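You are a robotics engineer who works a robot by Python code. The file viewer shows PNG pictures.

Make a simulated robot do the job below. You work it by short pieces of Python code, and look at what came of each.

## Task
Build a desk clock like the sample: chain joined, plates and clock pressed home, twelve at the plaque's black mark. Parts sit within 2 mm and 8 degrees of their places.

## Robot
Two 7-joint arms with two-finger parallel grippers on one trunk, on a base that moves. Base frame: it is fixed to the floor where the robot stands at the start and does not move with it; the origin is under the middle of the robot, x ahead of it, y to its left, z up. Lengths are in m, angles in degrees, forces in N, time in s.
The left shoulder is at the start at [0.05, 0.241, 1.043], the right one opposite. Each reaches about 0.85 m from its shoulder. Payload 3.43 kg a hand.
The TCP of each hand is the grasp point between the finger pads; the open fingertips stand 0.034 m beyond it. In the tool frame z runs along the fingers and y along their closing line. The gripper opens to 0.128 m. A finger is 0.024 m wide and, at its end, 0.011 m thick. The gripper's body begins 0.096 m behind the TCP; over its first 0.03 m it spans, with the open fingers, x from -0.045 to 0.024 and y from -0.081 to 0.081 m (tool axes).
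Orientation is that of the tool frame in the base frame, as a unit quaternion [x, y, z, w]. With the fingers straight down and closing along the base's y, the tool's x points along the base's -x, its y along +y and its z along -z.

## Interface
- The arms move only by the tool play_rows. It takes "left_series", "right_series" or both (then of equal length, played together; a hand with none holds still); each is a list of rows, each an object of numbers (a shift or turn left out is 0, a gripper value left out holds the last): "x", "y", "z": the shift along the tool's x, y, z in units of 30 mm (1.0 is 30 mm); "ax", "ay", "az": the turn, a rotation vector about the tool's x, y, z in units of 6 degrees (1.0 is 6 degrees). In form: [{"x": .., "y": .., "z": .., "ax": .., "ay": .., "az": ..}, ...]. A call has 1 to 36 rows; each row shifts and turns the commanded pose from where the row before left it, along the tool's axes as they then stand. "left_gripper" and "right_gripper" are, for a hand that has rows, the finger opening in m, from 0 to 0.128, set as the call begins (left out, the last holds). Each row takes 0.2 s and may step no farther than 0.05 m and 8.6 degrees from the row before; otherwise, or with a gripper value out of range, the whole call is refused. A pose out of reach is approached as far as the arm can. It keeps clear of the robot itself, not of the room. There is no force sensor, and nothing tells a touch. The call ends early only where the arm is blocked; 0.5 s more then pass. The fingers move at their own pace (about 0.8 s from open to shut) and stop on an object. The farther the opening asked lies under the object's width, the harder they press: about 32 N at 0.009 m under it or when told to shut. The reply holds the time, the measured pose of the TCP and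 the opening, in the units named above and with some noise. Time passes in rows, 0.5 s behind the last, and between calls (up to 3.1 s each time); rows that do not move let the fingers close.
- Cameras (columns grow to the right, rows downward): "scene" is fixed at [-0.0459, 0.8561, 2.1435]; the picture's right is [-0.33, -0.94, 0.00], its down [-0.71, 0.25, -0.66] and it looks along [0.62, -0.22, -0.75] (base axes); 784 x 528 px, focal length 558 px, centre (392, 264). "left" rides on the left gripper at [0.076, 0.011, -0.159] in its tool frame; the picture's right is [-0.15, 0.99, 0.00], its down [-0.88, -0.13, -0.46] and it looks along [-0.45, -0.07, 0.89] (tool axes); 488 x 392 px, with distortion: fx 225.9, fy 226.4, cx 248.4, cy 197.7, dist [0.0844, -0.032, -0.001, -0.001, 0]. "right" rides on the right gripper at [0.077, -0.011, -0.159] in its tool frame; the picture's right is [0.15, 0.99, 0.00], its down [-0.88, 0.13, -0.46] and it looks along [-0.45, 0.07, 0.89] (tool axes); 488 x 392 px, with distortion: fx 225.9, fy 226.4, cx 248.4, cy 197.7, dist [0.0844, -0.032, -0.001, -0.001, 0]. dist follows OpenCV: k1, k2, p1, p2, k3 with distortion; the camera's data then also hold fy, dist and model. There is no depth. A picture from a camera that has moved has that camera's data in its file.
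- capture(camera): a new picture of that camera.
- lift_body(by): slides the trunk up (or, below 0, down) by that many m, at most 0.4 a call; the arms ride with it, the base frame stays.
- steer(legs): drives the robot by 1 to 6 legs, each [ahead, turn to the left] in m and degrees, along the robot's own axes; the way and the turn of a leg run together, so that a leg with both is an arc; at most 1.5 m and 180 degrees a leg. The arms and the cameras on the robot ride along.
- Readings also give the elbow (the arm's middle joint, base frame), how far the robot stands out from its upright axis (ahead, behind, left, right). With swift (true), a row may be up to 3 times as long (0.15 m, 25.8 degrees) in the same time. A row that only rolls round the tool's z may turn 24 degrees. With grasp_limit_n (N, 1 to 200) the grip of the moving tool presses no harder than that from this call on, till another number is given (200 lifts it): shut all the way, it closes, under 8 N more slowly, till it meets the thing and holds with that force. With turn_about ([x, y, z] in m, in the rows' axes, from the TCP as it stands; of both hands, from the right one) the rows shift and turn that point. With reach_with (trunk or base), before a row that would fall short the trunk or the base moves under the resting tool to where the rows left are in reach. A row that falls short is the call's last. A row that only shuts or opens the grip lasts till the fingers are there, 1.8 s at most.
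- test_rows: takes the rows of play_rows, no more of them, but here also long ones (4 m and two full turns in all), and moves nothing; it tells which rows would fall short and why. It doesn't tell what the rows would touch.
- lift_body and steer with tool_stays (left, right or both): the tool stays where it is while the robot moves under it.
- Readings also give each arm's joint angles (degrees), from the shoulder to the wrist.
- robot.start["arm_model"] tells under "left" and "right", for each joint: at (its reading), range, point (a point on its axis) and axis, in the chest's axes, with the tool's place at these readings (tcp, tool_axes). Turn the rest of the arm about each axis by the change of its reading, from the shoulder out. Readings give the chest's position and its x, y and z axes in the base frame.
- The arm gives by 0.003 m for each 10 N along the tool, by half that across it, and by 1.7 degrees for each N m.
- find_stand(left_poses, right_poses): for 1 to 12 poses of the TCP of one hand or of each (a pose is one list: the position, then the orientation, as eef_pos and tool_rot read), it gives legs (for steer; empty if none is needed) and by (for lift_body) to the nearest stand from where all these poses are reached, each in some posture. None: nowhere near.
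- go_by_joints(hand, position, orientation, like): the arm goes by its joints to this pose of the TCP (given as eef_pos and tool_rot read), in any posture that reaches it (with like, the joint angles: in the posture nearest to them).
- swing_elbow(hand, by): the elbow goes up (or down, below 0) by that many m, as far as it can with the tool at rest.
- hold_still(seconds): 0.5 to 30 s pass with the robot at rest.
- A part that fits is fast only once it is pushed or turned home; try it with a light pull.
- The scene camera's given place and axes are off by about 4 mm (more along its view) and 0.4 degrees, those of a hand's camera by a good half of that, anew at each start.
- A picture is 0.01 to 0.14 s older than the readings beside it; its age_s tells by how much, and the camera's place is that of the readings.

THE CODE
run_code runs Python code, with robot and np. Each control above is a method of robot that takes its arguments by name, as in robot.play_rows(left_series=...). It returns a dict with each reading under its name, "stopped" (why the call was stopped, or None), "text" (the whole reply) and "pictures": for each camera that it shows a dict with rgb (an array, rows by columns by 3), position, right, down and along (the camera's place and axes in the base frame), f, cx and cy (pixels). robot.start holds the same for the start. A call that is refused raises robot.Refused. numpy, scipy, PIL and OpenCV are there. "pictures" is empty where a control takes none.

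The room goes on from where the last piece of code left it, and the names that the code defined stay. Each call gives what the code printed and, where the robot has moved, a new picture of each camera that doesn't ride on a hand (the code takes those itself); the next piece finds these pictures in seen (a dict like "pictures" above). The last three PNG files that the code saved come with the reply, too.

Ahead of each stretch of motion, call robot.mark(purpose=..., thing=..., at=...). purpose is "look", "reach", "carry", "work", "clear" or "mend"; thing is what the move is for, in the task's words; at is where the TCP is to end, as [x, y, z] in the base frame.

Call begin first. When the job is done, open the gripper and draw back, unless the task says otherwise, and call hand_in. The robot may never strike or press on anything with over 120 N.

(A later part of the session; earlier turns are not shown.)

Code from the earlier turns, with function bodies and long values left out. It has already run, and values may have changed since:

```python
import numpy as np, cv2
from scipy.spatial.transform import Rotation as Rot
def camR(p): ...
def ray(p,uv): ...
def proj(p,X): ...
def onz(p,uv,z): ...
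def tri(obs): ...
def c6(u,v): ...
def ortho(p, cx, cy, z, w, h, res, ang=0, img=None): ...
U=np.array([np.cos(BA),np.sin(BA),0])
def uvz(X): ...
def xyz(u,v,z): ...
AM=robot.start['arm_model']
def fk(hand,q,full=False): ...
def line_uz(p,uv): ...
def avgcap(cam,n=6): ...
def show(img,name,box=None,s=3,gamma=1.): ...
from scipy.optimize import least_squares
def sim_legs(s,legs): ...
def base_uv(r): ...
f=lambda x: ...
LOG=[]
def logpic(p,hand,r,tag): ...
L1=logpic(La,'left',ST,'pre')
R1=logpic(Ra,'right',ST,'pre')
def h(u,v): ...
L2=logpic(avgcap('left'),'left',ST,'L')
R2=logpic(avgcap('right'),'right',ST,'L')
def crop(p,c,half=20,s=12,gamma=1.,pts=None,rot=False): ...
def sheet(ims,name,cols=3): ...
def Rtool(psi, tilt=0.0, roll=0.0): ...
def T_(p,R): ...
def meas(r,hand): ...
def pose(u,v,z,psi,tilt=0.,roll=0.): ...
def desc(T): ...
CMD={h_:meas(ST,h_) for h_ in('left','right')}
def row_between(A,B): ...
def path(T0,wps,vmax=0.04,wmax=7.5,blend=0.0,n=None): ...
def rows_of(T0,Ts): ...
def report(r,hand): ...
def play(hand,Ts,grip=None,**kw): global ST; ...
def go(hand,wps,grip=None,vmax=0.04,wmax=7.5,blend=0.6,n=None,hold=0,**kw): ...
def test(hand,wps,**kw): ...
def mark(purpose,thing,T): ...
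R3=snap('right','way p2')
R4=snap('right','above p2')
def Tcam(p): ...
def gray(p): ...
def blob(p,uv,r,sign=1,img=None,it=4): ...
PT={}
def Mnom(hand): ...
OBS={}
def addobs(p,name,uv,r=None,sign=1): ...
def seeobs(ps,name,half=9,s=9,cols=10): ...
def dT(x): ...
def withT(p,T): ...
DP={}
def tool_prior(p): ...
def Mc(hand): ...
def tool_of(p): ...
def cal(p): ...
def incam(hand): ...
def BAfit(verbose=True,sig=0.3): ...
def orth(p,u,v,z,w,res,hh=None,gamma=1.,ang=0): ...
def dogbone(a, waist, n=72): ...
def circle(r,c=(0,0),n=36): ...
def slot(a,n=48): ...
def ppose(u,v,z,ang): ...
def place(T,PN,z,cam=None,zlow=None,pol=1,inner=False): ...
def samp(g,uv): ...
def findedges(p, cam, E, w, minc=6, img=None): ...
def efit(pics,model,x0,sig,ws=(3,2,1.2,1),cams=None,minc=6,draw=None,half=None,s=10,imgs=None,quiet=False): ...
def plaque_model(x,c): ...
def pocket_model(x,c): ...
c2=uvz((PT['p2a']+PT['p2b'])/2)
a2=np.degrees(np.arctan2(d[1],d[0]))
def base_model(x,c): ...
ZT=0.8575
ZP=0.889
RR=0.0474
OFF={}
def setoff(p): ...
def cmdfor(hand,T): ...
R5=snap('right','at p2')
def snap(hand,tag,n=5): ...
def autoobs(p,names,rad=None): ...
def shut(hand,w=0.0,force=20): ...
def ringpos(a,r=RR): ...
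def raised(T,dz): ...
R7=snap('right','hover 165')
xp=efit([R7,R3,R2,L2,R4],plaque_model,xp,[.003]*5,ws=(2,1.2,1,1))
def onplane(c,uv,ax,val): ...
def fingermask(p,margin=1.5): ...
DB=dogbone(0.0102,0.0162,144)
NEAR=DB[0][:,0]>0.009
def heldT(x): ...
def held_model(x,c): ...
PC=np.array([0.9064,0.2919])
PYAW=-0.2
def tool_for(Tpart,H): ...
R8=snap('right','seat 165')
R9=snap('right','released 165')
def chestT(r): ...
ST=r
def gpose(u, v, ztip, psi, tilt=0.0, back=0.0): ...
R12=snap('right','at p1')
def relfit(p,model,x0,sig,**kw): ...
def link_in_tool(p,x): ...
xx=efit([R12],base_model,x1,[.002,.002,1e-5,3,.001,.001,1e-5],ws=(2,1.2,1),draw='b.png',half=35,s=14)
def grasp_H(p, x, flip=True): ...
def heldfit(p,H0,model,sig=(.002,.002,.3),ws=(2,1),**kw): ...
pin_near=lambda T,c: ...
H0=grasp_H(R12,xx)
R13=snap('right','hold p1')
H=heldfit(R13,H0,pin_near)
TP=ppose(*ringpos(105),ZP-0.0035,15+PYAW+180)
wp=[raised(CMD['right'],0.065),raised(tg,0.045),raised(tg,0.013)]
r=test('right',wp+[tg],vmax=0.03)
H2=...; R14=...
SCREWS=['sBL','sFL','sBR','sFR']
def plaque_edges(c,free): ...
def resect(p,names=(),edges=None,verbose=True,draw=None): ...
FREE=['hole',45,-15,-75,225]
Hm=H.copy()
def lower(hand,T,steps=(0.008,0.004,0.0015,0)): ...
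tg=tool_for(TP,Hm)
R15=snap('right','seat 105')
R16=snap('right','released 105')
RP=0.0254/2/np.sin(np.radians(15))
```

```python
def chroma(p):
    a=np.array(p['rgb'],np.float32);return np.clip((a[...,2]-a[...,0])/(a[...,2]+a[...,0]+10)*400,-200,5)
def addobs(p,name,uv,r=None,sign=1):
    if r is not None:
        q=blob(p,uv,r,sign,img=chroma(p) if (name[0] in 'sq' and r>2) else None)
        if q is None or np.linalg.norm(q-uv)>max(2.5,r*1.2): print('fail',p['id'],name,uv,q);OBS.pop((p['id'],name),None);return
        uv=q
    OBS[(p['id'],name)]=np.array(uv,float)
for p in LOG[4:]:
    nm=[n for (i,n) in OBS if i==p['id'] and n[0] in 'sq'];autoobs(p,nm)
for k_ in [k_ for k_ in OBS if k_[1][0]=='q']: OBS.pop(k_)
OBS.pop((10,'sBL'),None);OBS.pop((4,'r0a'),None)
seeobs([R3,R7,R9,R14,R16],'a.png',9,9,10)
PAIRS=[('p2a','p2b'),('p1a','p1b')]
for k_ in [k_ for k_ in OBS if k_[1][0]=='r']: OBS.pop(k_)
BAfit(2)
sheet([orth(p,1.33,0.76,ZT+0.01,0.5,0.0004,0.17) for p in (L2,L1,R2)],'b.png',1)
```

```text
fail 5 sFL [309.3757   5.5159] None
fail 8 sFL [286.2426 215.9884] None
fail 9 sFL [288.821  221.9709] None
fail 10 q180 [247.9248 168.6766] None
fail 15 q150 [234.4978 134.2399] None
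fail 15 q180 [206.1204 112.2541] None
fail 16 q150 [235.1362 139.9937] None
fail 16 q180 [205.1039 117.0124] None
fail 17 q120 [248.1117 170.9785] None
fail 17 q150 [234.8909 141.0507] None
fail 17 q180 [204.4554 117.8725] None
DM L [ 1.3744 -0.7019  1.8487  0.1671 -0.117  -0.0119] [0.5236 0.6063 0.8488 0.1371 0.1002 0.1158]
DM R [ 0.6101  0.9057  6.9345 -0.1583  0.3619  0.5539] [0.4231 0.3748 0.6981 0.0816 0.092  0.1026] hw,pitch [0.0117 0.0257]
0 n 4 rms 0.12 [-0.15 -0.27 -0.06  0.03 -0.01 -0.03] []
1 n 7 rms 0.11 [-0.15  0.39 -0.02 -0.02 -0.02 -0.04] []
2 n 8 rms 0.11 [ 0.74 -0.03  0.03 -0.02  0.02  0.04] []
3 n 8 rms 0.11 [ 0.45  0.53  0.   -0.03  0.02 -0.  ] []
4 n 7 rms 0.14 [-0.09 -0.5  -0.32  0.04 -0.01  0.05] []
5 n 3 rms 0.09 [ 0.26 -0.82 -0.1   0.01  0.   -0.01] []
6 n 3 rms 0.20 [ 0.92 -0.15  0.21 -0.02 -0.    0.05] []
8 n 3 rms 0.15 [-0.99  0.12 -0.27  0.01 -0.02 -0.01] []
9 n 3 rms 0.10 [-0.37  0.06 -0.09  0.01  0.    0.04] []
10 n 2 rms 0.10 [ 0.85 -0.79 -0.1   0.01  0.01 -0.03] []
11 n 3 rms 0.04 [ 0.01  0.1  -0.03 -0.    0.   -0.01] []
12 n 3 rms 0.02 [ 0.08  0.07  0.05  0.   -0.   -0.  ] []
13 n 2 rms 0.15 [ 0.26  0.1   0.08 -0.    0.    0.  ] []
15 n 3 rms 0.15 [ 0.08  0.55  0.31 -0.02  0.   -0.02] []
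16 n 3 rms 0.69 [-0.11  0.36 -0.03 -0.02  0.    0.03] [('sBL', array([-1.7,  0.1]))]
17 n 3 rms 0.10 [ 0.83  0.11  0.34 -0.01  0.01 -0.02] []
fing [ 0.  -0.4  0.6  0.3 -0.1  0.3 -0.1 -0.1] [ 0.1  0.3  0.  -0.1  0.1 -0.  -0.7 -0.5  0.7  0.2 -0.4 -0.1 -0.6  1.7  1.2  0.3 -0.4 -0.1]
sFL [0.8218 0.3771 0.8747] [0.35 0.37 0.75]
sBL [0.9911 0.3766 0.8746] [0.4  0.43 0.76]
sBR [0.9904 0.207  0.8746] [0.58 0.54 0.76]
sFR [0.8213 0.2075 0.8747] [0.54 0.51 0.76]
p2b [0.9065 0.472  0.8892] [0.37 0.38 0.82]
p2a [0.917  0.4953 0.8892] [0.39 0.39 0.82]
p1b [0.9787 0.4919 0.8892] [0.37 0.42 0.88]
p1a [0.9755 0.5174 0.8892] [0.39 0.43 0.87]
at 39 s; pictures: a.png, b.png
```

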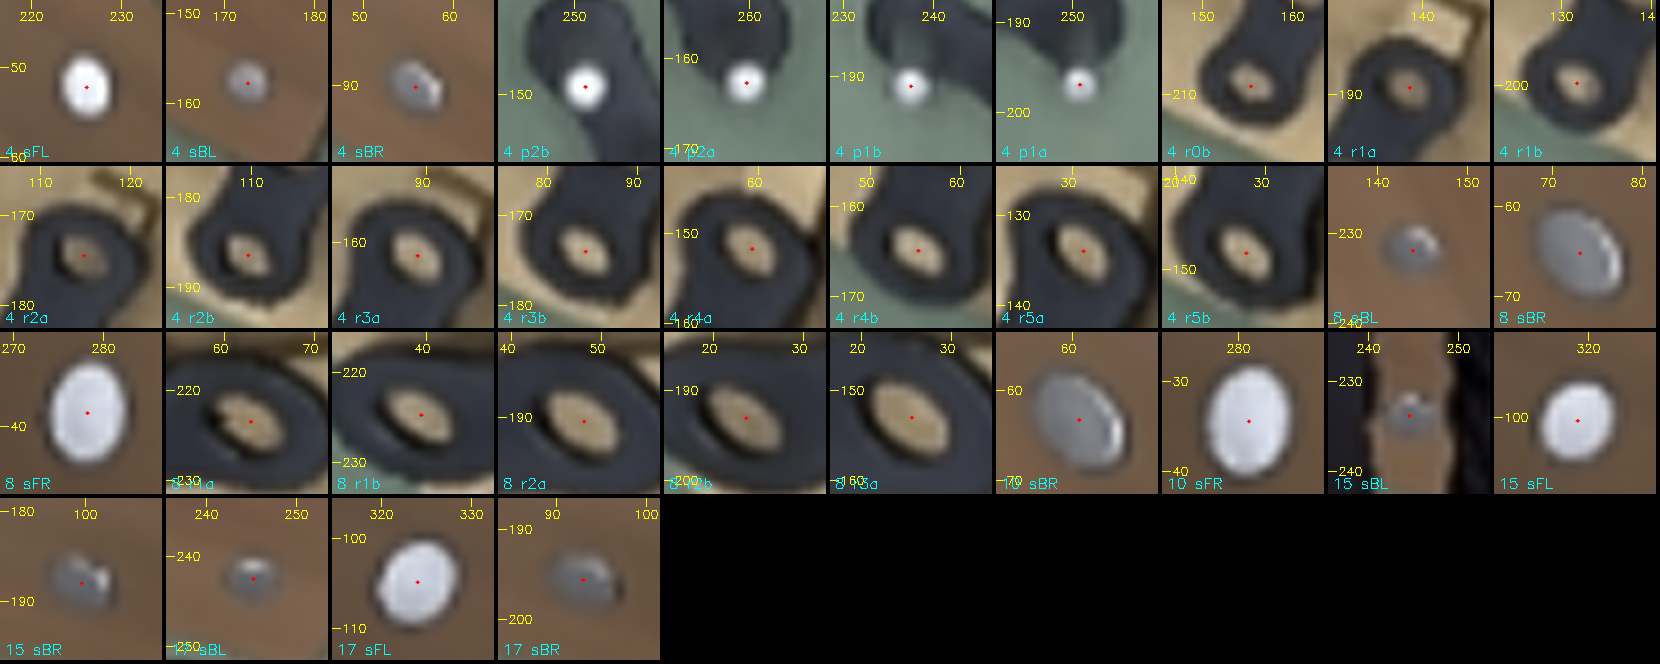

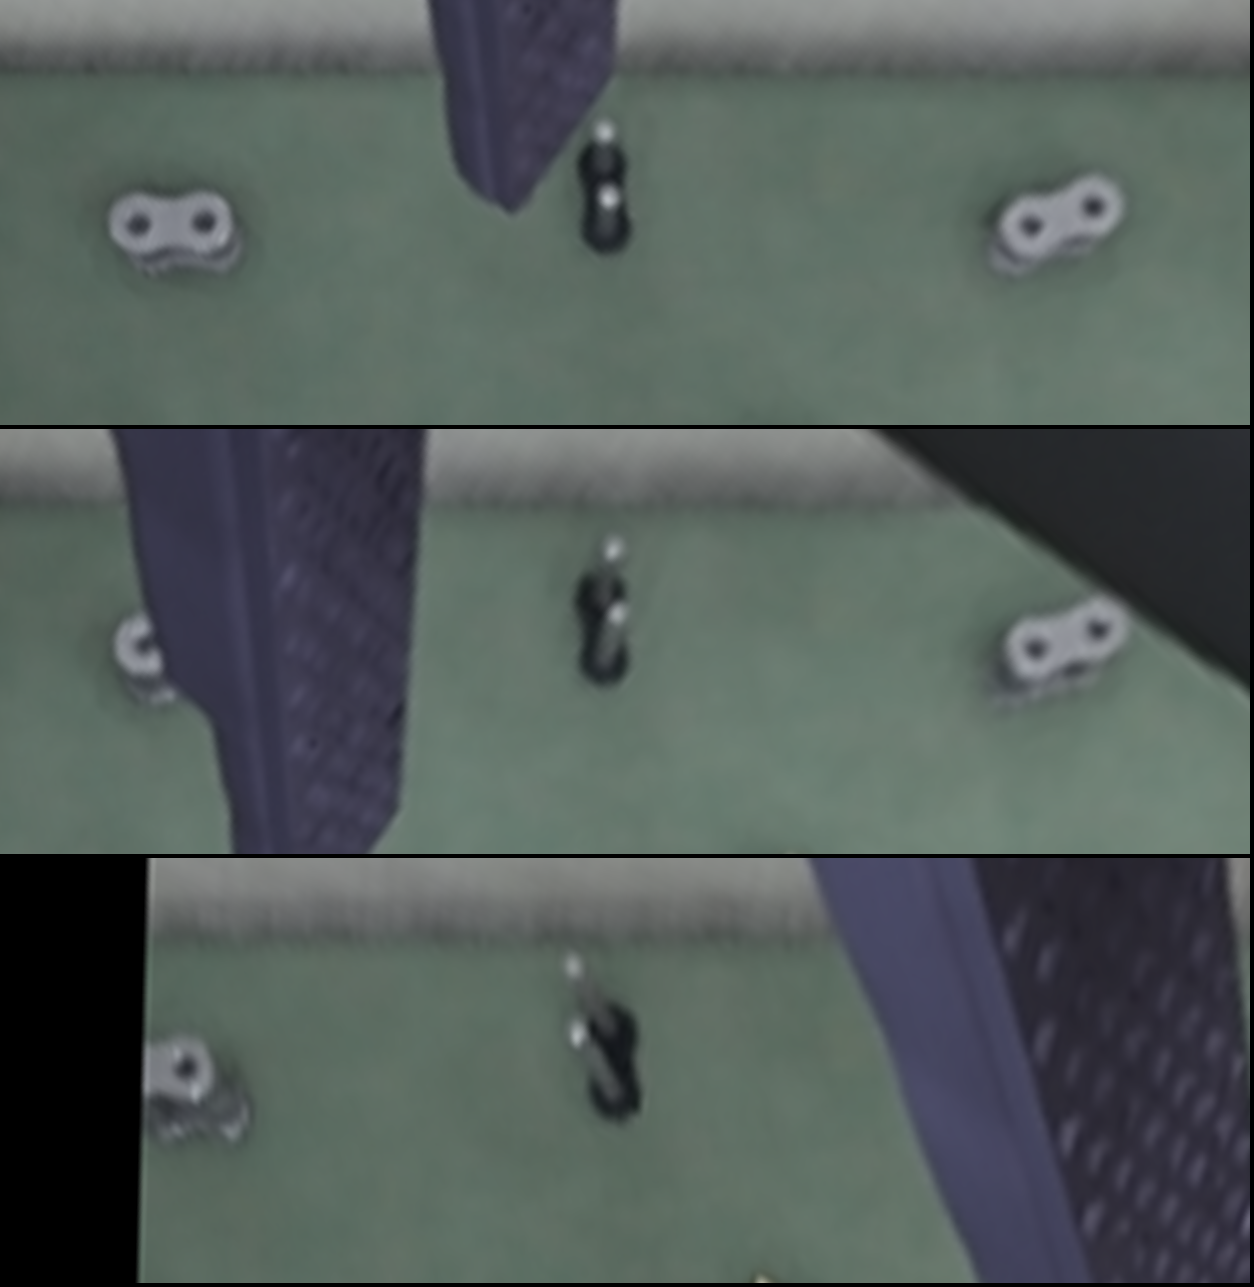

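```python
OBS.pop((16,'sBL'),None)
xp=efit([R7,R3,R2,L2,R14],plaque_model,xp,[.003]*5,ws=(2,1.2,1,1))
xb=efit([R4,R3,L2,R2,L1,R1,R5],base_model,[c2[0],c2[1],0.858,a2,0.0102,0.0162,0.0025],[.002,.002,.003,3,.001,.001,.0003],ws=(2,1.2,1))
def pocket_model2(x,c,angs=(45,-15,-75,225)):
    out=[]
    for a in angs:
        a=x[2]+a;T=ppose(x[0]+RR*np.cos(np.radians(a)),x[1]+RR*np.sin(np.radians(a)),x[3],a+90);out.append(place(T,slot(x[4]),0,pol=2))
    return np.vstack(out)
xk=efit([R3,R7,R8,R14,R16],pocket_model2,[*PC,0,0.889,0.0105],[.002,.002,2,.002,.002],ws=(2,1.2,1),minc=3)
k=2.5
print('sign front corner',uvz(tri([(cal(L2),h(918,22)),(cal(L1),h(898,236))])[0]),'back',uvz(tri([(cal(L2),h(1022,220)),(cal(L1),h(995,384))])[0]))
a=cal(L2);b=cal(L1)
for uv in [(1000,54),(1100,92),(1215,135)]:
    v=uvz(ray(a,h(*uv))[0]);c_=uvz(a['position']);print([np.round(c_+v*(vv-c_[1])/v[1],3) for vv in (1.04,1.06)])
print(uvz(onz(a,[h(700,530),h(850,410),h(1100,220)],0.858)))
```

```text
fit [0.9064 0.292  0.8901 0.0788 0.0235] sd [0.     0.     0.0001 0.     0.    ] n 806 med px 0.21
fit [ 0.9119  0.4839  0.8589 65.0793  0.0103  0.0163  0.0022] sd [0.     0.0001 0.0003 0.1488 0.0001 0.0001 0.0004] n 468 med px 0.13
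fit [ 0.9063  0.2919 -0.1661  0.8886  0.0104] sd [0.     0.     0.0312 0.0001 0.    ] n 881 med px 0.22
sign front corner [1.1513 1.0338 0.8645] back [1.3383 1.0323 0.8636]
[array([1.2  , 1.04 , 0.927]), array([1.209, 1.06 , 0.886])]
[array([1.243, 1.04 , 0.999]), array([1.256, 1.06 , 0.964])]
[array([1.281, 1.04 , 1.064]), array([1.297, 1.06 , 1.034])]
[[1.3936 0.6188 0.858 ]
 [1.3879 0.8288 0.858 ]
 [1.388  1.0828 0.858 ]]
at 39 s; pictures: none, as the robot has not moved
```

```python
ZT=0.8585;ZP=0.8895;PC=np.array([0.9064,0.2919]);PYAW=-0.17;ZF=0.887
print(desc(meas(ST,'left')))
CMD['left']=pose(1.1372,0.7330,ST['left_eef_pos'][2],-34.74)
def both(wl,wr,gl=None,gr=None,vmax=0.04,dry=False,**kw):
    global ST
    a=path(CMD['left'],wl,vmax,blend=.6);b=path(CMD['right'],wr,vmax,blend=.6);n=max(len(a),len(b))
    a=path(CMD['left'],wl,vmax,blend=.6,n=n) if len(a)<n else a;b=path(CMD['right'],wr,vmax,blend=.6,n=n) if len(b)<n else b
    A=dict(left_series=rows_of(CMD['left'],a),right_series=rows_of(CMD['right'],b))
    t=robot.test_rows(**A)['text'];print(n,t)
    if dry or 'every row' not in t: return None
    if gl is not None: A['left_gripper']=gl
    if gr is not None: A['right_gripper']=gr
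    r=robot.play_rows(**A,**kw);ST=r;CMD['left']=a[-1].copy();CMD['right']=b[-1].copy();report(r,'left');report(r,'right');return r
G5=gpose(1.338,0.768,ZT+0.020,3,14,0.012)
tg=gpose(*ringpos(225),ZF+0.02,-45,14,0.012)
parkR=pose(0.72,0.03,1.05,20)
wl=[raised(G5,0.16),raised(G5,0.05)];wl[0][:3,3]-=0.04*U
wr=[raised(CMD['right'],0.07),parkR]
both(wl,wr,dry=True)
test('left',wl+[G5]);
for G_ in (gpose(1.327,0.589,ZT+0.015,16.5,14,0.004),gpose(1.323,0.938,ZT+0.015,-1,14,0.004)): test('left',[raised(G_,.1),G_])
```

```text
[  1.1365   0.7328   1.269  -34.7398  -0.       0.    ]
13 every row is in reach
13 every row is in reach
13 left hand would fall short: row 10, 11, 12 (row 10: joint 1, 2 at its end (1 is at the shoulder); short by 0.013 m and 1.0 degrees; another posture of the arm reaches the last pose; with reach_with the robot looks for a place from which the rows are in reach)
14 every row is in reach
at 39 s; pictures: scene
```

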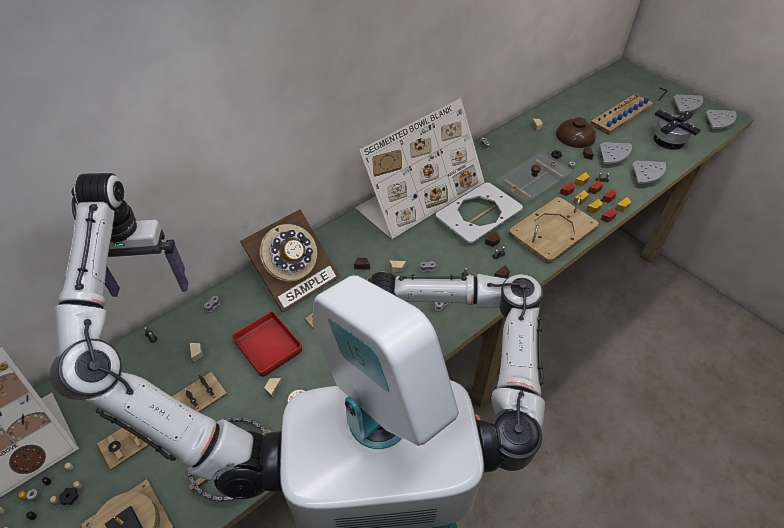

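```python
LIM=np.array(AM['left']['range'])
def ik(hand,Tw,q0,C=None,w=1e-3):
    C=chestT(ST) if C is None else C;T=np.linalg.inv(C)@Tw
    def res(q):
        p,R=fk(hand,q);return np.r_[(p-T[:3,3])*100,Rot.from_matrix(R.T@T[:3,:3]).as_rotvec()*30,(q-q0)*w]
    s=least_squares(res,np.clip(q0,LIM[:,0]+1,LIM[:,1]-1),bounds=(LIM[:,0],LIM[:,1]));return s.x,np.linalg.norm(s.fun[:6])
def fkw(hand,q,C=None):
    C=chestT(ST) if C is None else C;p,R,pts=fk(hand,q,True);return C@T_(p,R),pts@C[:3,:3].T+C[:3,3]
qL=np.array(ST['left_joint angles']);print(qL)
rng=np.random.default_rng(0)
Tend=gpose(1.15,0.75,1.15,-10,8)
sols=[]
for i in range(120):
    q0=rng.uniform(LIM[:,0],LIM[:,1]);q,e_=ik('left',Tend,q0)
    if e_<0.02 and q[1]<90 and q[0]>30: sols.append(q)
A=fkw('left',qL)[0][:3,3];B=Tend[:3,3]
out=[]
for q in sols:
    Ps=np.array([fkw('left',qL+(q-qL)*s)[0][:3,3] for s in np.linspace(0,1,30)])
    t=np.clip((Ps-A)@(B-A)/((B-A)@(B-A)),0,1);dev=np.linalg.norm(Ps-A-t[:,None]*(B-A),axis=1).max()
    out.append((dev,np.round(q),np.round(uvz(Ps).min(0),2),np.round(uvz(Ps).max(0),2),np.round(uvz(fkw('left',q)[1][3]),2)))
for o in sorted(out,key=lambda o:o[0])[:14]: print(o)
```

```text
[ -17.3  136.4   31.6   65.4  129.5 -111.7    3.6]
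(np.float64(0.19163547763160585), array([ 168.,   61., -147.,   89.,  114., -101.,   38.]), array([1.11, 0.72, 1.06]), array([1.15, 0.94, 1.27]), array([0.92, 0.96, 1.32]))
(np.float64(0.19639269069845525), array([ 162.,   65., -137.,   89.,  110., -106.,   40.]), array([1.11, 0.73, 1.07]), array([1.15, 0.94, 1.27]), array([0.93, 0.96, 1.3 ]))
(np.float64(0.19881273008675604), array([ 141.,   70., -108.,   89.,  101., -115.,   43.]), array([1.11, 0.73, 1.09]), array([1.15, 0.94, 1.28]), array([0.95, 0.96, 1.26]))
(np.float64(0.19881314176775564), array([ 141.,   70., -108.,   89.,  101., -115.,   43.]), array([1.11, 0.73, 1.09]), array([1.15, 0.94, 1.28]), array([0.95, 0.96, 1.26]))
(np.float64(0.19881517386423495), array([ 141.,   70., -108.,   89.,  101., -115.,   43.]), array([1.11, 0.73, 1.09]), array([1.15, 0.94, 1.28]), array([0.95, 0.96, 1.26]))
(np.float64(0.1988152365153267), array([ 141.,   70., -108.,   89.,  101., -115.,   43.]), array([1.11, 0.73, 1.09]), array([1.15, 0.94, 1.28]), array([0.95, 0.96, 1.26]))
(np.float64(0.19881536352863483), array([ 141.,   70., -108.,   89.,  101., -115.,   43.]), array([1.11, 0.73, 1.09]), array([1.15, 0.94, 1.28]), array([0.95, 0.96, 1.26]))
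(np.float64(0.19881600948403397), array([ 141.,   70., -108.,   89.,  101., -115.,   43.]), array([1.11, 0.73, 1.09]), array([1.15, 0.94, 1.28]), array([0.95, 0.96, 1.26]))
(np.float64(0.3525173447133082), array([ 107.,  -12.,   64.,   89., -101., -115.,  -58.]), array([1.14, 0.73, 1.07]), array([1.26, 1.09, 1.29]), array([0.94, 0.57, 1.27]))
(np.float64(0.3525178262472986), array([ 107.,  -12.,   64.,   89., -101., -115.,  -58.]), array([1.14, 0.73, 1.07]), array([1.26, 1.09, 1.29]), array([0.94, 0.57, 1.27]))
(np.float64(0.3525192099244829), array([ 107.,  -12.,   64.,   89., -101., -115.,  -58.]), array([1.14, 0.73, 1.07]), array([1.26, 1.09, 1.29]), array([0.94, 0.57, 1.27]))
(np.float64(0.35251962138006177), array([ 107.,  -12.,   64.,   89., -101., -115.,  -58.]), array([1.14, 0.73, 1.07]), array([1.26, 1.09, 1.29]), array([0.94, 0.57, 1.27]))
(np.float64(0.35252035389138797), array([ 107.,  -12.,   64.,   89., -101., -115.,  -58.]), array([1.14, 0.73, 1.07]), array([1.26, 1.09, 1.29]), array([0.94, 0.57, 1.27]))
(np.float64(0.3915027242040108), array([ 120.,  -16.,   81.,   89., -113., -102.,  -53.]), array([1.14, 0.73, 1.06]), array([1.27, 1.13, 1.31]), array([0.9 , 0.57, 1.32]))
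at 39 s; pictures: none, as the robot has not moved
```

```python
out=[]
for u_,v_,z_,t_ in [(1.15,0.75,1.15,8),(1.15,0.76,1.2,14),(1.2,0.76,1.15,14),(1.2,0.77,1.1,14),(1.15,0.8,1.15,14),(1.18,0.78,1.12,14),(1.22,0.77,1.05,14),(1.15,0.77,1.1,14)]:
    Te=gpose(u_,v_,z_,0,t_)
    for q0 in ([130,65,-100,85,100,-105,35],[150,65,-120,85,105,-100,35],[110,65,-80,85,90,-105,35]):
        q,e_=ik('left',Te,np.array(q0,float));B=Te[:3,3]
        Ts=[fkw('left',qL+(q-qL)*s)[0] for s in np.linspace(0,1,30)];Ps=np.array([T[:3,3] for T in Ts])
        t=np.clip((Ps-A)@(B-A)/((B-A)@(B-A)),0,1);dev=np.linalg.norm(Ps-A-t[:,None]*(B-A),axis=1).max()
        cor=np.array([uvz((T@[sx,sy,sz,1])[:3]) for T in Ts for sx,sy,sz in[(0,.08,.034),(0,-.08,.034),(-.045,.081,-.1),(-.045,-.081,-.1)]])
        print((u_,v_,z_,t_),np.round(q),round(e_,3),'dev %.3f'%dev,'sink %.3f'%(Ps[:,2].min()-B[2]),np.round(cor.min(0),2),np.round(cor.max(0),2))
```

```text
(1.15, 0.75, 1.15, 8) [ 142.   69. -110.   89.  101. -115.   53.] 0.0 dev 0.200 sink -0.096 [1.09 0.64 1.03] [1.22 1.06 1.38]
(1.15, 0.75, 1.15, 8) [ 153.   67. -124.   89.  105. -111.   52.] 0.0 dev 0.199 sink -0.105 [1.09 0.64 1.02] [1.22 1.06 1.38]
(1.15, 0.75, 1.15, 8) [ 142.   69. -110.   89.  101. -115.   53.] 0.0 dev 0.200 sink -0.096 [1.09 0.64 1.03] [1.22 1.06 1.38]
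(1.15, 0.76, 1.2, 14) [ 155.   66. -118.   88.  102. -115.   51.] 0.0 dev 0.203 sink -0.132 [1.09 0.64 1.04] [1.22 1.06 1.38]
(1.15, 0.76, 1.2, 14) [ 158.   66. -122.   88.  103. -114.   51.] 0.0 dev 0.202 sink -0.134 [1.09 0.64 1.03] [1.22 1.06 1.38]
(1.15, 0.76, 1.2, 14) [ 155.   66. -118.   88.  102. -115.   51.] 0.0 dev 0.203 sink -0.132 [1.09 0.64 1.04] [1.22 1.06 1.38]
(1.2, 0.76, 1.15, 14) [ 134.   69. -102.   84.   91. -112.   47.] 0.0 dev 0.211 sink -0.101 [1.09 0.64 1.02] [1.22 1.07 1.38]
(1.2, 0.76, 1.15, 14) [ 151.   67. -124.   84.   99. -105.   46.] 0.0 dev 0.211 sink -0.118 [1.09 0.64 1.  ] [1.23 1.07 1.38]
(1.2, 0.76, 1.15, 14) [ 126.   70.  -91.   84.   88. -115.   47.] 0.0 dev 0.209 sink -0.094 [1.09 0.64 1.03] [1.22 1.06 1.38]
(1.2, 0.77, 1.1, 14) [ 131.   75. -103.   91.   90. -107.   48.] 0.0 dev 0.206 sink -0.067 [1.09 0.64 1.01] [1.22 1.07 1.38]
(1.2, 0.77, 1.1, 14) [ 149.   73. -126.   91.   95. -102.   48.] 0.0 dev 0.208 sink -0.084 [1.09 0.64 0.99] [1.22 1.07 1.38]
(1.2, 0.77, 1.1, 14) [ 112.   76.  -80.   91.   85. -112.   48.] 0.0 dev 0.198 sink -0.052 [1.09 0.64 1.03] [1.22 1.05 1.38]
(1.15, 0.8, 1.15, 14) [ 158.   77. -121.   96.   96. -115.   49.] 0.0 dev 0.172 sink -0.092 [1.09 0.64 1.03] [1.22 1.07 1.38]
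(1.15, 0.8, 1.15, 14) [ 158.   77. -121.   96.   96. -115.   49.] 0.0 dev 0.172 sink -0.092 [1.09 0.64 1.03] [1.22 1.07 1.38]
(1.15, 0.8, 1.15, 14) [ 158.   77. -121.   96.   96. -115.   49.] 0.001 dev 0.172 sink -0.092 [1.09 0.64 1.03] [1.22 1.07 1.38]
(1.18, 0.78, 1.12, 14) [ 133.   77. -101.   94.   90. -112.   49.] 0.0 dev 0.190 sink -0.070 [1.09 0.64 1.03] [1.22 1.06 1.38]
(1.18, 0.78, 1.12, 14) [ 152.   75. -124.   94.   95. -107.   48.] 0.0 dev 0.194 sink -0.086 [1.09 0.64 1.01] [1.22 1.07 1.38]
(1.18, 0.78, 1.12, 14) [ 121.   77.  -85.   94.   88. -115.   49.] 0.0 dev 0.184 sink -0.060 [1.09 0.64 1.04] [1.22 1.05 1.38]
(1.22, 0.77, 1.05, 14) [ 125.   77. -106.   91.   88.  -99.   47.] 0.0 dev 0.215 sink -0.048 [1.09 0.64 0.99] [1.23 1.07 1.37]
(1.22, 0.77, 1.05, 14) [ 144.   75. -128.   91.   92.  -94.   47.] 0.0 dev 0.219 sink -0.064 [1.09 0.64 0.97] [1.23 1.08 1.38]
(1.22, 0.77, 1.05, 14) [ 107.   77.  -83.   91.   84. -104.   46.] 0.0 dev 0.206 sink -0.034 [1.09 0.64 1.  ] [1.23 1.06 1.37]
(1.15, 0.77, 1.1, 14) [ 133.   80. -100.  103.   92. -112.   55.] 0.0 dev 0.189 sink -0.052 [1.09 0.64 1.03] [1.22 1.05 1.38]
(1.15, 0.77, 1.1, 14) [ 152.   79. -123.  103.   95. -108.   55.] 0.0 dev 0.197 sink -0.066 [1.09 0.64 1.01] [1.22 1.06 1.38]
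(1.15, 0.77, 1.1, 14) [ 113.   80.  -79.  103.   90. -115.   55.] 0.0 dev 0.178 sink -0.038 [1.09 0.64 1.05] [1.22 1.04 1.38]
at 39 s; pictures: none, as the robot has not moved
```

```python
mark('clear','pin link',parkR)
go('right',wr,grip=0.03)
R17=snap('right','park')
Te=gpose(1.16,0.77,1.08,0,14);q,e_=ik('left',Te,np.array([118,80,-86,103,90,-111,55.]));print(q,e_)
mark('reach','pin link',G5)
try:
    r=robot.go_by_joints(hand='left',position=[float(x) for x in Te[:3,3]],orientation=[float(x) for x in Rot.from_matrix(Te[:3,:3]).as_quat()],like=[float(x) for x in q])
    ST=r;CMD['left']=Te.copy();report(r,'left')
except robot.Refused as ex: print('refused',ex)
L3=snap('left','after joints')
show(R17['rgb'],'a.png',None,2.5);show(L3['rgb'],'b.png',None,2.5)
```

```text
right t 42.4 meas [ 0.7209  0.0307  1.0503 19.9193  0.1476  0.0669] | meas-cmd mm [0.9 0.7 0.3] deg [-0.08  0.15  0.07] grip 0.0295 q [105.0, 61.5, -88.9, 92.1, 97.9, -103.8, -23.2] chest z 1.1693 stopped None
   ["right joints allow a turn about the tool's z of: [190.0, -150.0]"]
[ 116.8416   81.6296  -87.0185  103.544    88.8233 -109.9721   54.4832] 7.625179708939289e-06
left t 47.2 meas [ 1.1519  0.7707  1.1124 -0.1602 13.7664 -0.1156] | meas-cmd mm [ 0.2  0.7 -0.6] deg [-0.16 -0.23 -0.12] grip 0.1278 q [81.4, 79.3, -46.9, 103.4, 83.9, -116.3, 53.6] chest z 1.1698 stopped None
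at 47 s; pictures: scene, a.png, b.png
```

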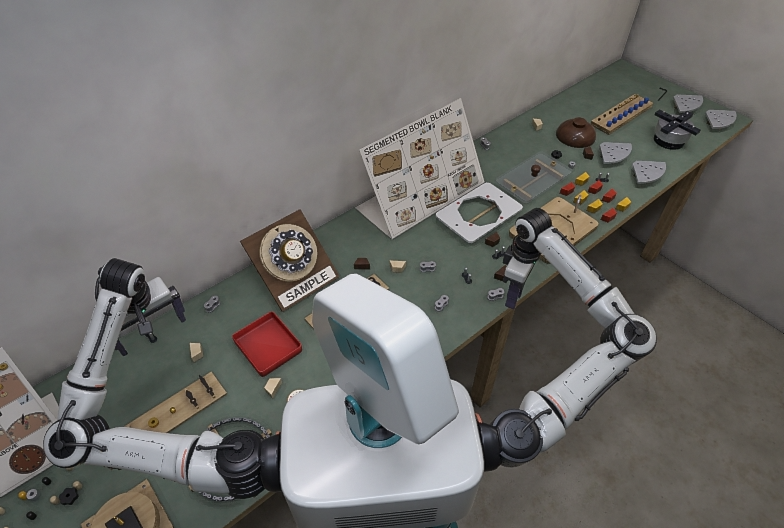

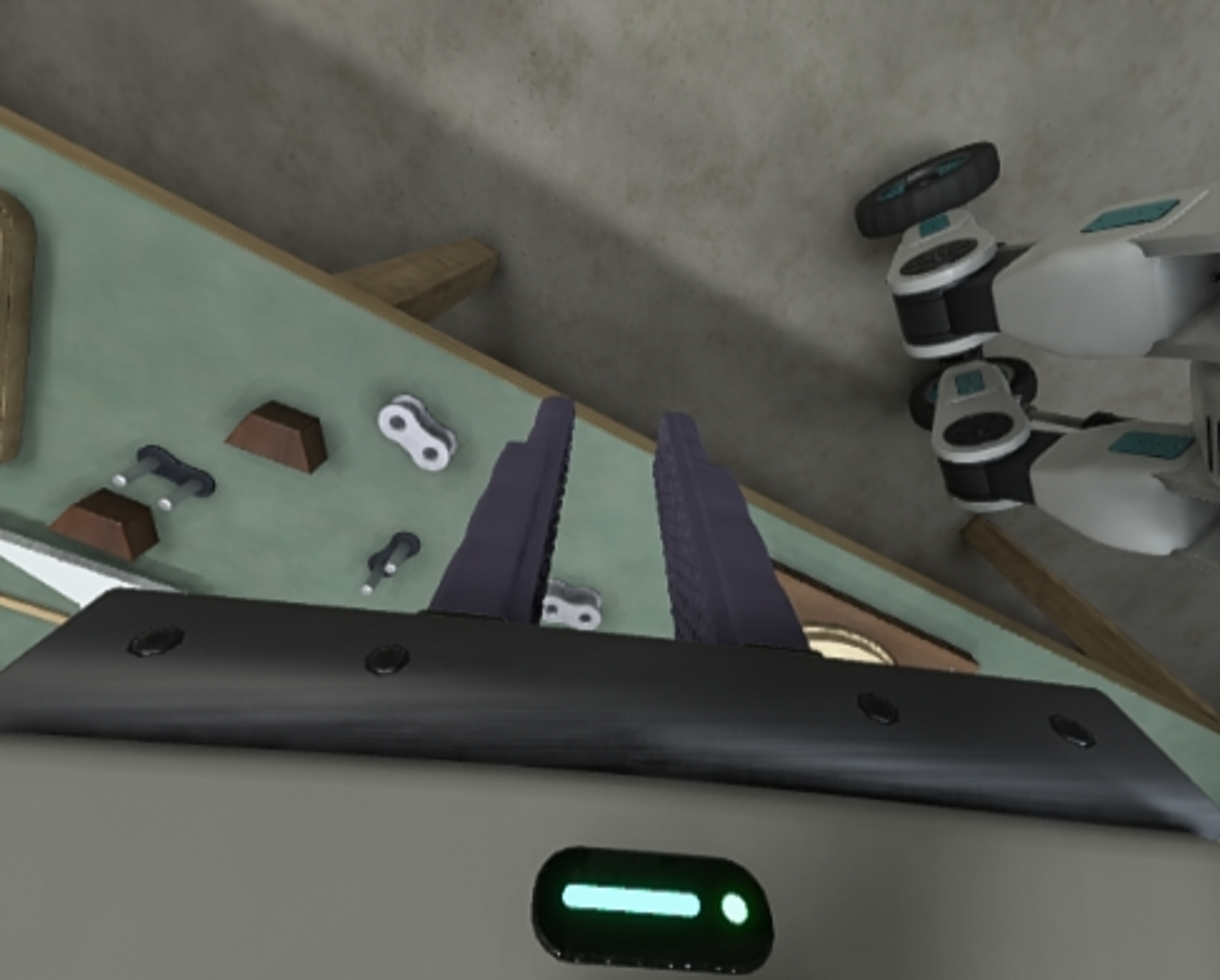

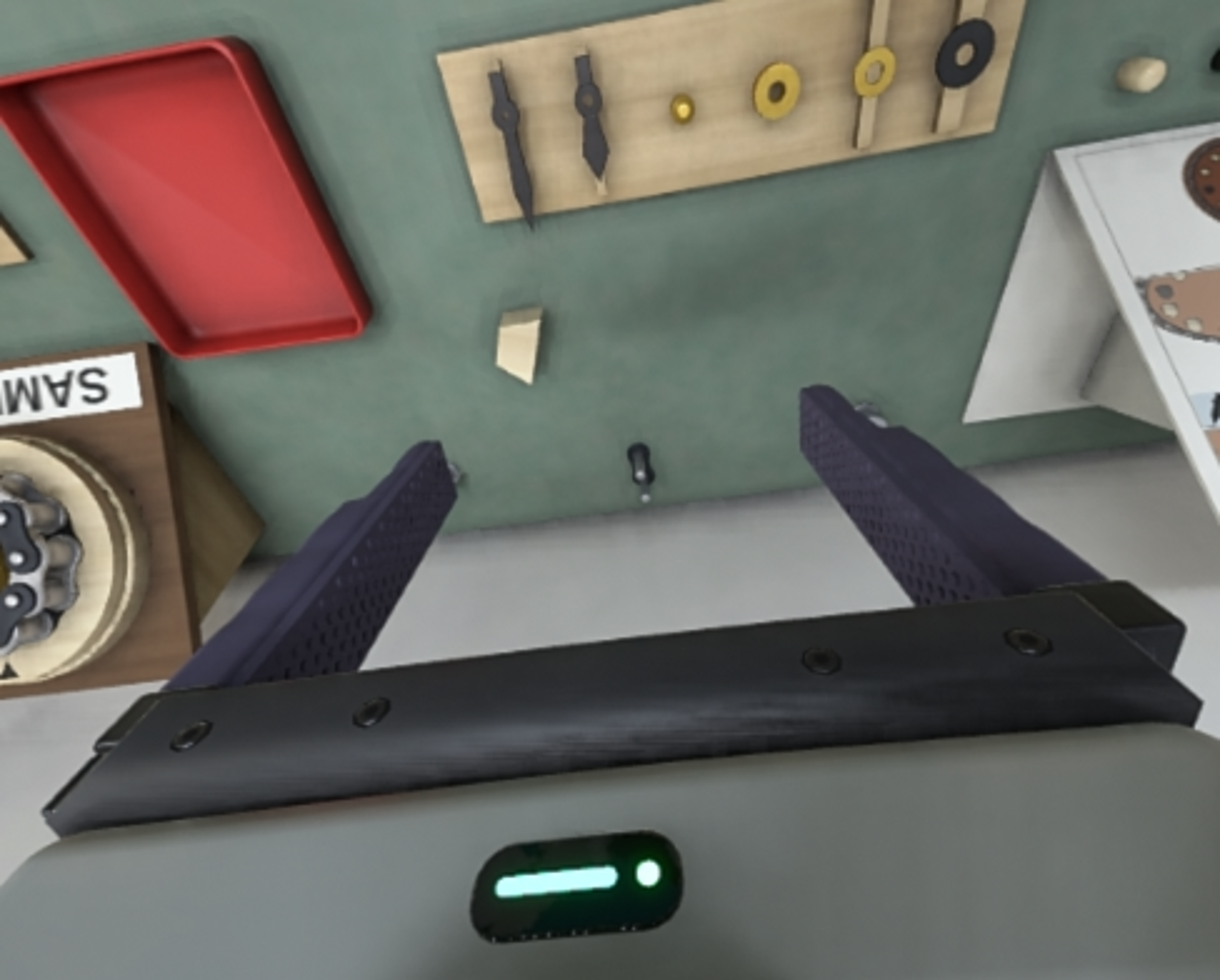

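```python
def tgo(hand,wps,grip=None,extra=(),**kw):
    if not isinstance(wps,list): wps=[wps]
    r=test(hand,wps+list(extra),vmax=kw.get('vmax',0.04))
    if 'every row' not in r['text']: raise RuntimeError('not in reach')
    return go(hand,wps,grip,**kw)
x5=efit([L3,L2,L1,R2],base_model,[1.338,0.768,ZT,3,0.0102,0.0162,0.0025],[.003,.003,1e-4,4,.001,.001,1e-5],ws=(2,1.2,1))
G5=gpose(x5[0],x5[1],ZT+0.020,x5[3],14,0.012)
tg=gpose(*ringpos(225),ZF+0.02,-45,14,0.012)
def backed(T,d): T=T.copy();T[:3,3]-=T[:3,2]*d;return T
via=gpose(1.15,0.62,1.03,-20,14)
test('left',[backed(G5,0.05),G5,backed(G5,0.07),via,raised(tg,0.06),tg],vmax=0.045)
tgo('left',[backed(G5,0.12),backed(G5,0.045)],grip=0.03)
L4=snap('left','above p5');show(L4['rgb'],'a.png',None,3)
xx=efit([L4],base_model,x5,[.003,.003,1e-5,4,.001,.001,1e-5],ws=(2,1.2,1),draw='b.png',half=35,s=14)
```

```text
fit [1.3393 0.7682 0.8593 3.3849 0.0098 0.0162 0.0025] sd [0.0002 0.0001 0.0003 0.3593 0.0001 0.0003 0.    ] n 268 med px 0.11
27 every row is in reach
8 every row is in reach
left t 49.3 meas [ 1.3236  0.7672  0.9428  3.1053 13.5118  0.0147] | meas-cmd mm [ 0.5 -0.  -0.7] deg [-0.28 -0.49  0.01] grip 0.0297 q [70.2, 62.0, -56.1, 62.3, 66.5, -88.5, 33.7] chest z 1.1699 stopped None
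   ["left joints allow a turn about the tool's z of: [200.0, -140.0]"]
fit [1.3419 0.7678 0.8593 3.0798 0.01   0.0159 0.0025] sd [0.0001 0.0001 0.     0.2619 0.0001 0.0002 0.    ] n 67 med px 0.06
at 49 s; pictures: scene, a.png, b.png
```

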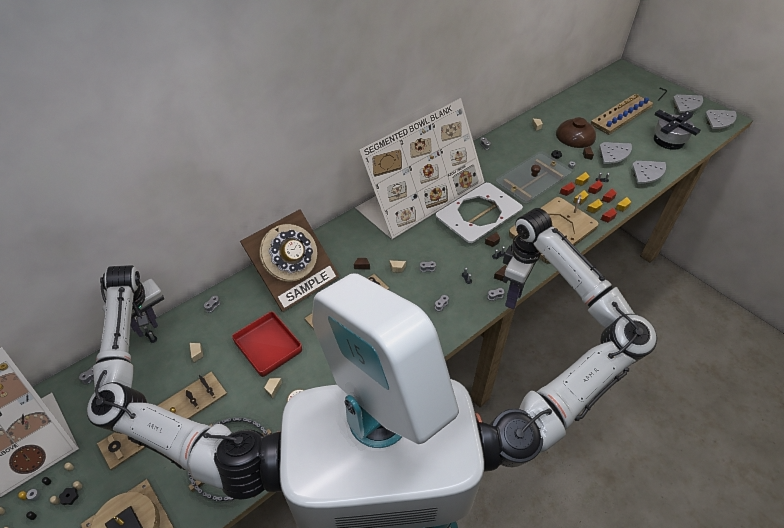

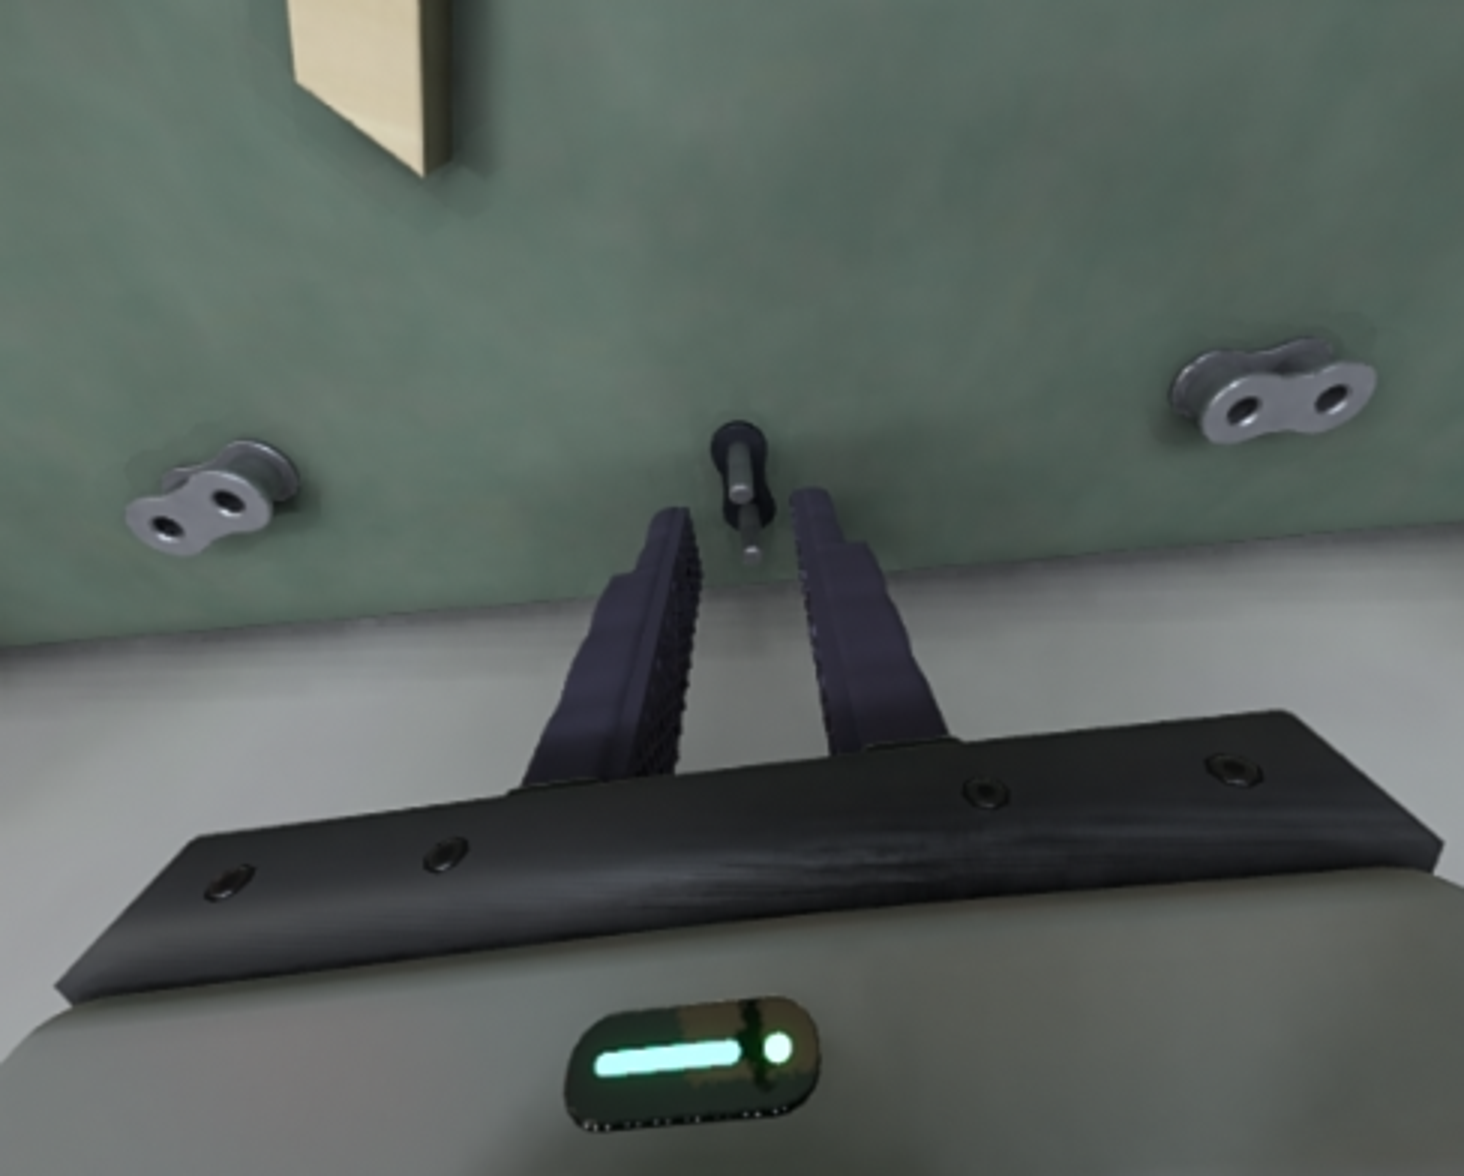

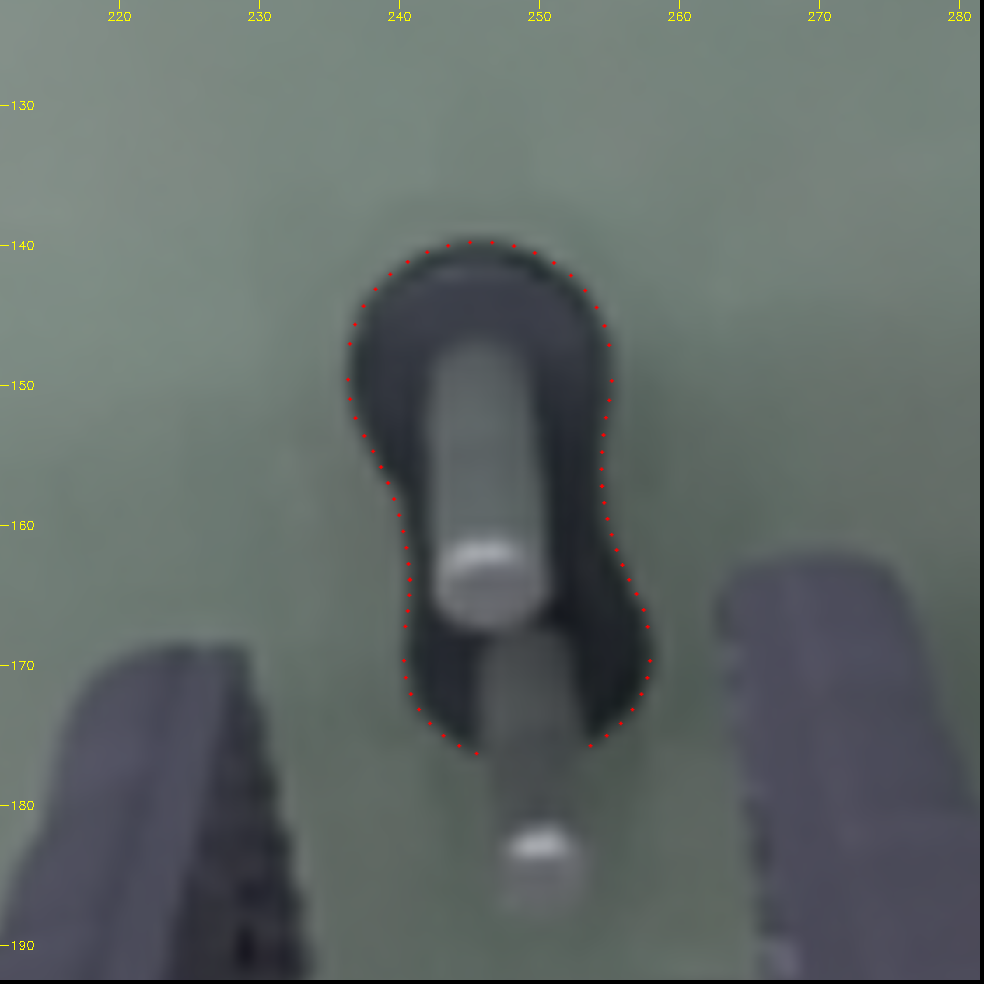

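```python
k=3
for n,uv in dict(i1a=(228,500),i1b=(167,526),i2a=(1332,398),i2b=(1243,410)).items():
    addobs(L4,n,h(*uv),4.2,-1);PT[n]=onz(cal(L4),OBS[(L4['id'],n)],0.878)
k=2.5
for n,uv in dict(wash=(777,91),wash2=(874,72),wash3=(965,53),ball=(682,108),hh=(589,100)).items(): PT[n]=onz(cal(L3),h(*uv),0.875)
PT['p5a']=onz(cal(L4),(246.4,164.3),0.8892);PT['p5b']=onz(cal(L4),(250.2,185),0.8892)
NEW=['i1a','i1b','i2a','i2b','wash','wash3','ball','p5a','p5b']
sheet([crop(p,proj(cal(p),PT[n])[0],9,9,.7,proj(cal(p),PT[n])) for p in (L1,L2,L3,L4,R1,R2) for n in NEW],'a.png',9)
sheet([orth(L4,1.325,v_,z_,0.07,0.00015,gamma=.7) for v_ in(0.938,0.589) for z_ in (0.8595,0.876,0.88)],'b.png',3)
```

```text
at 49 s; pictures: a.png, b.png
```

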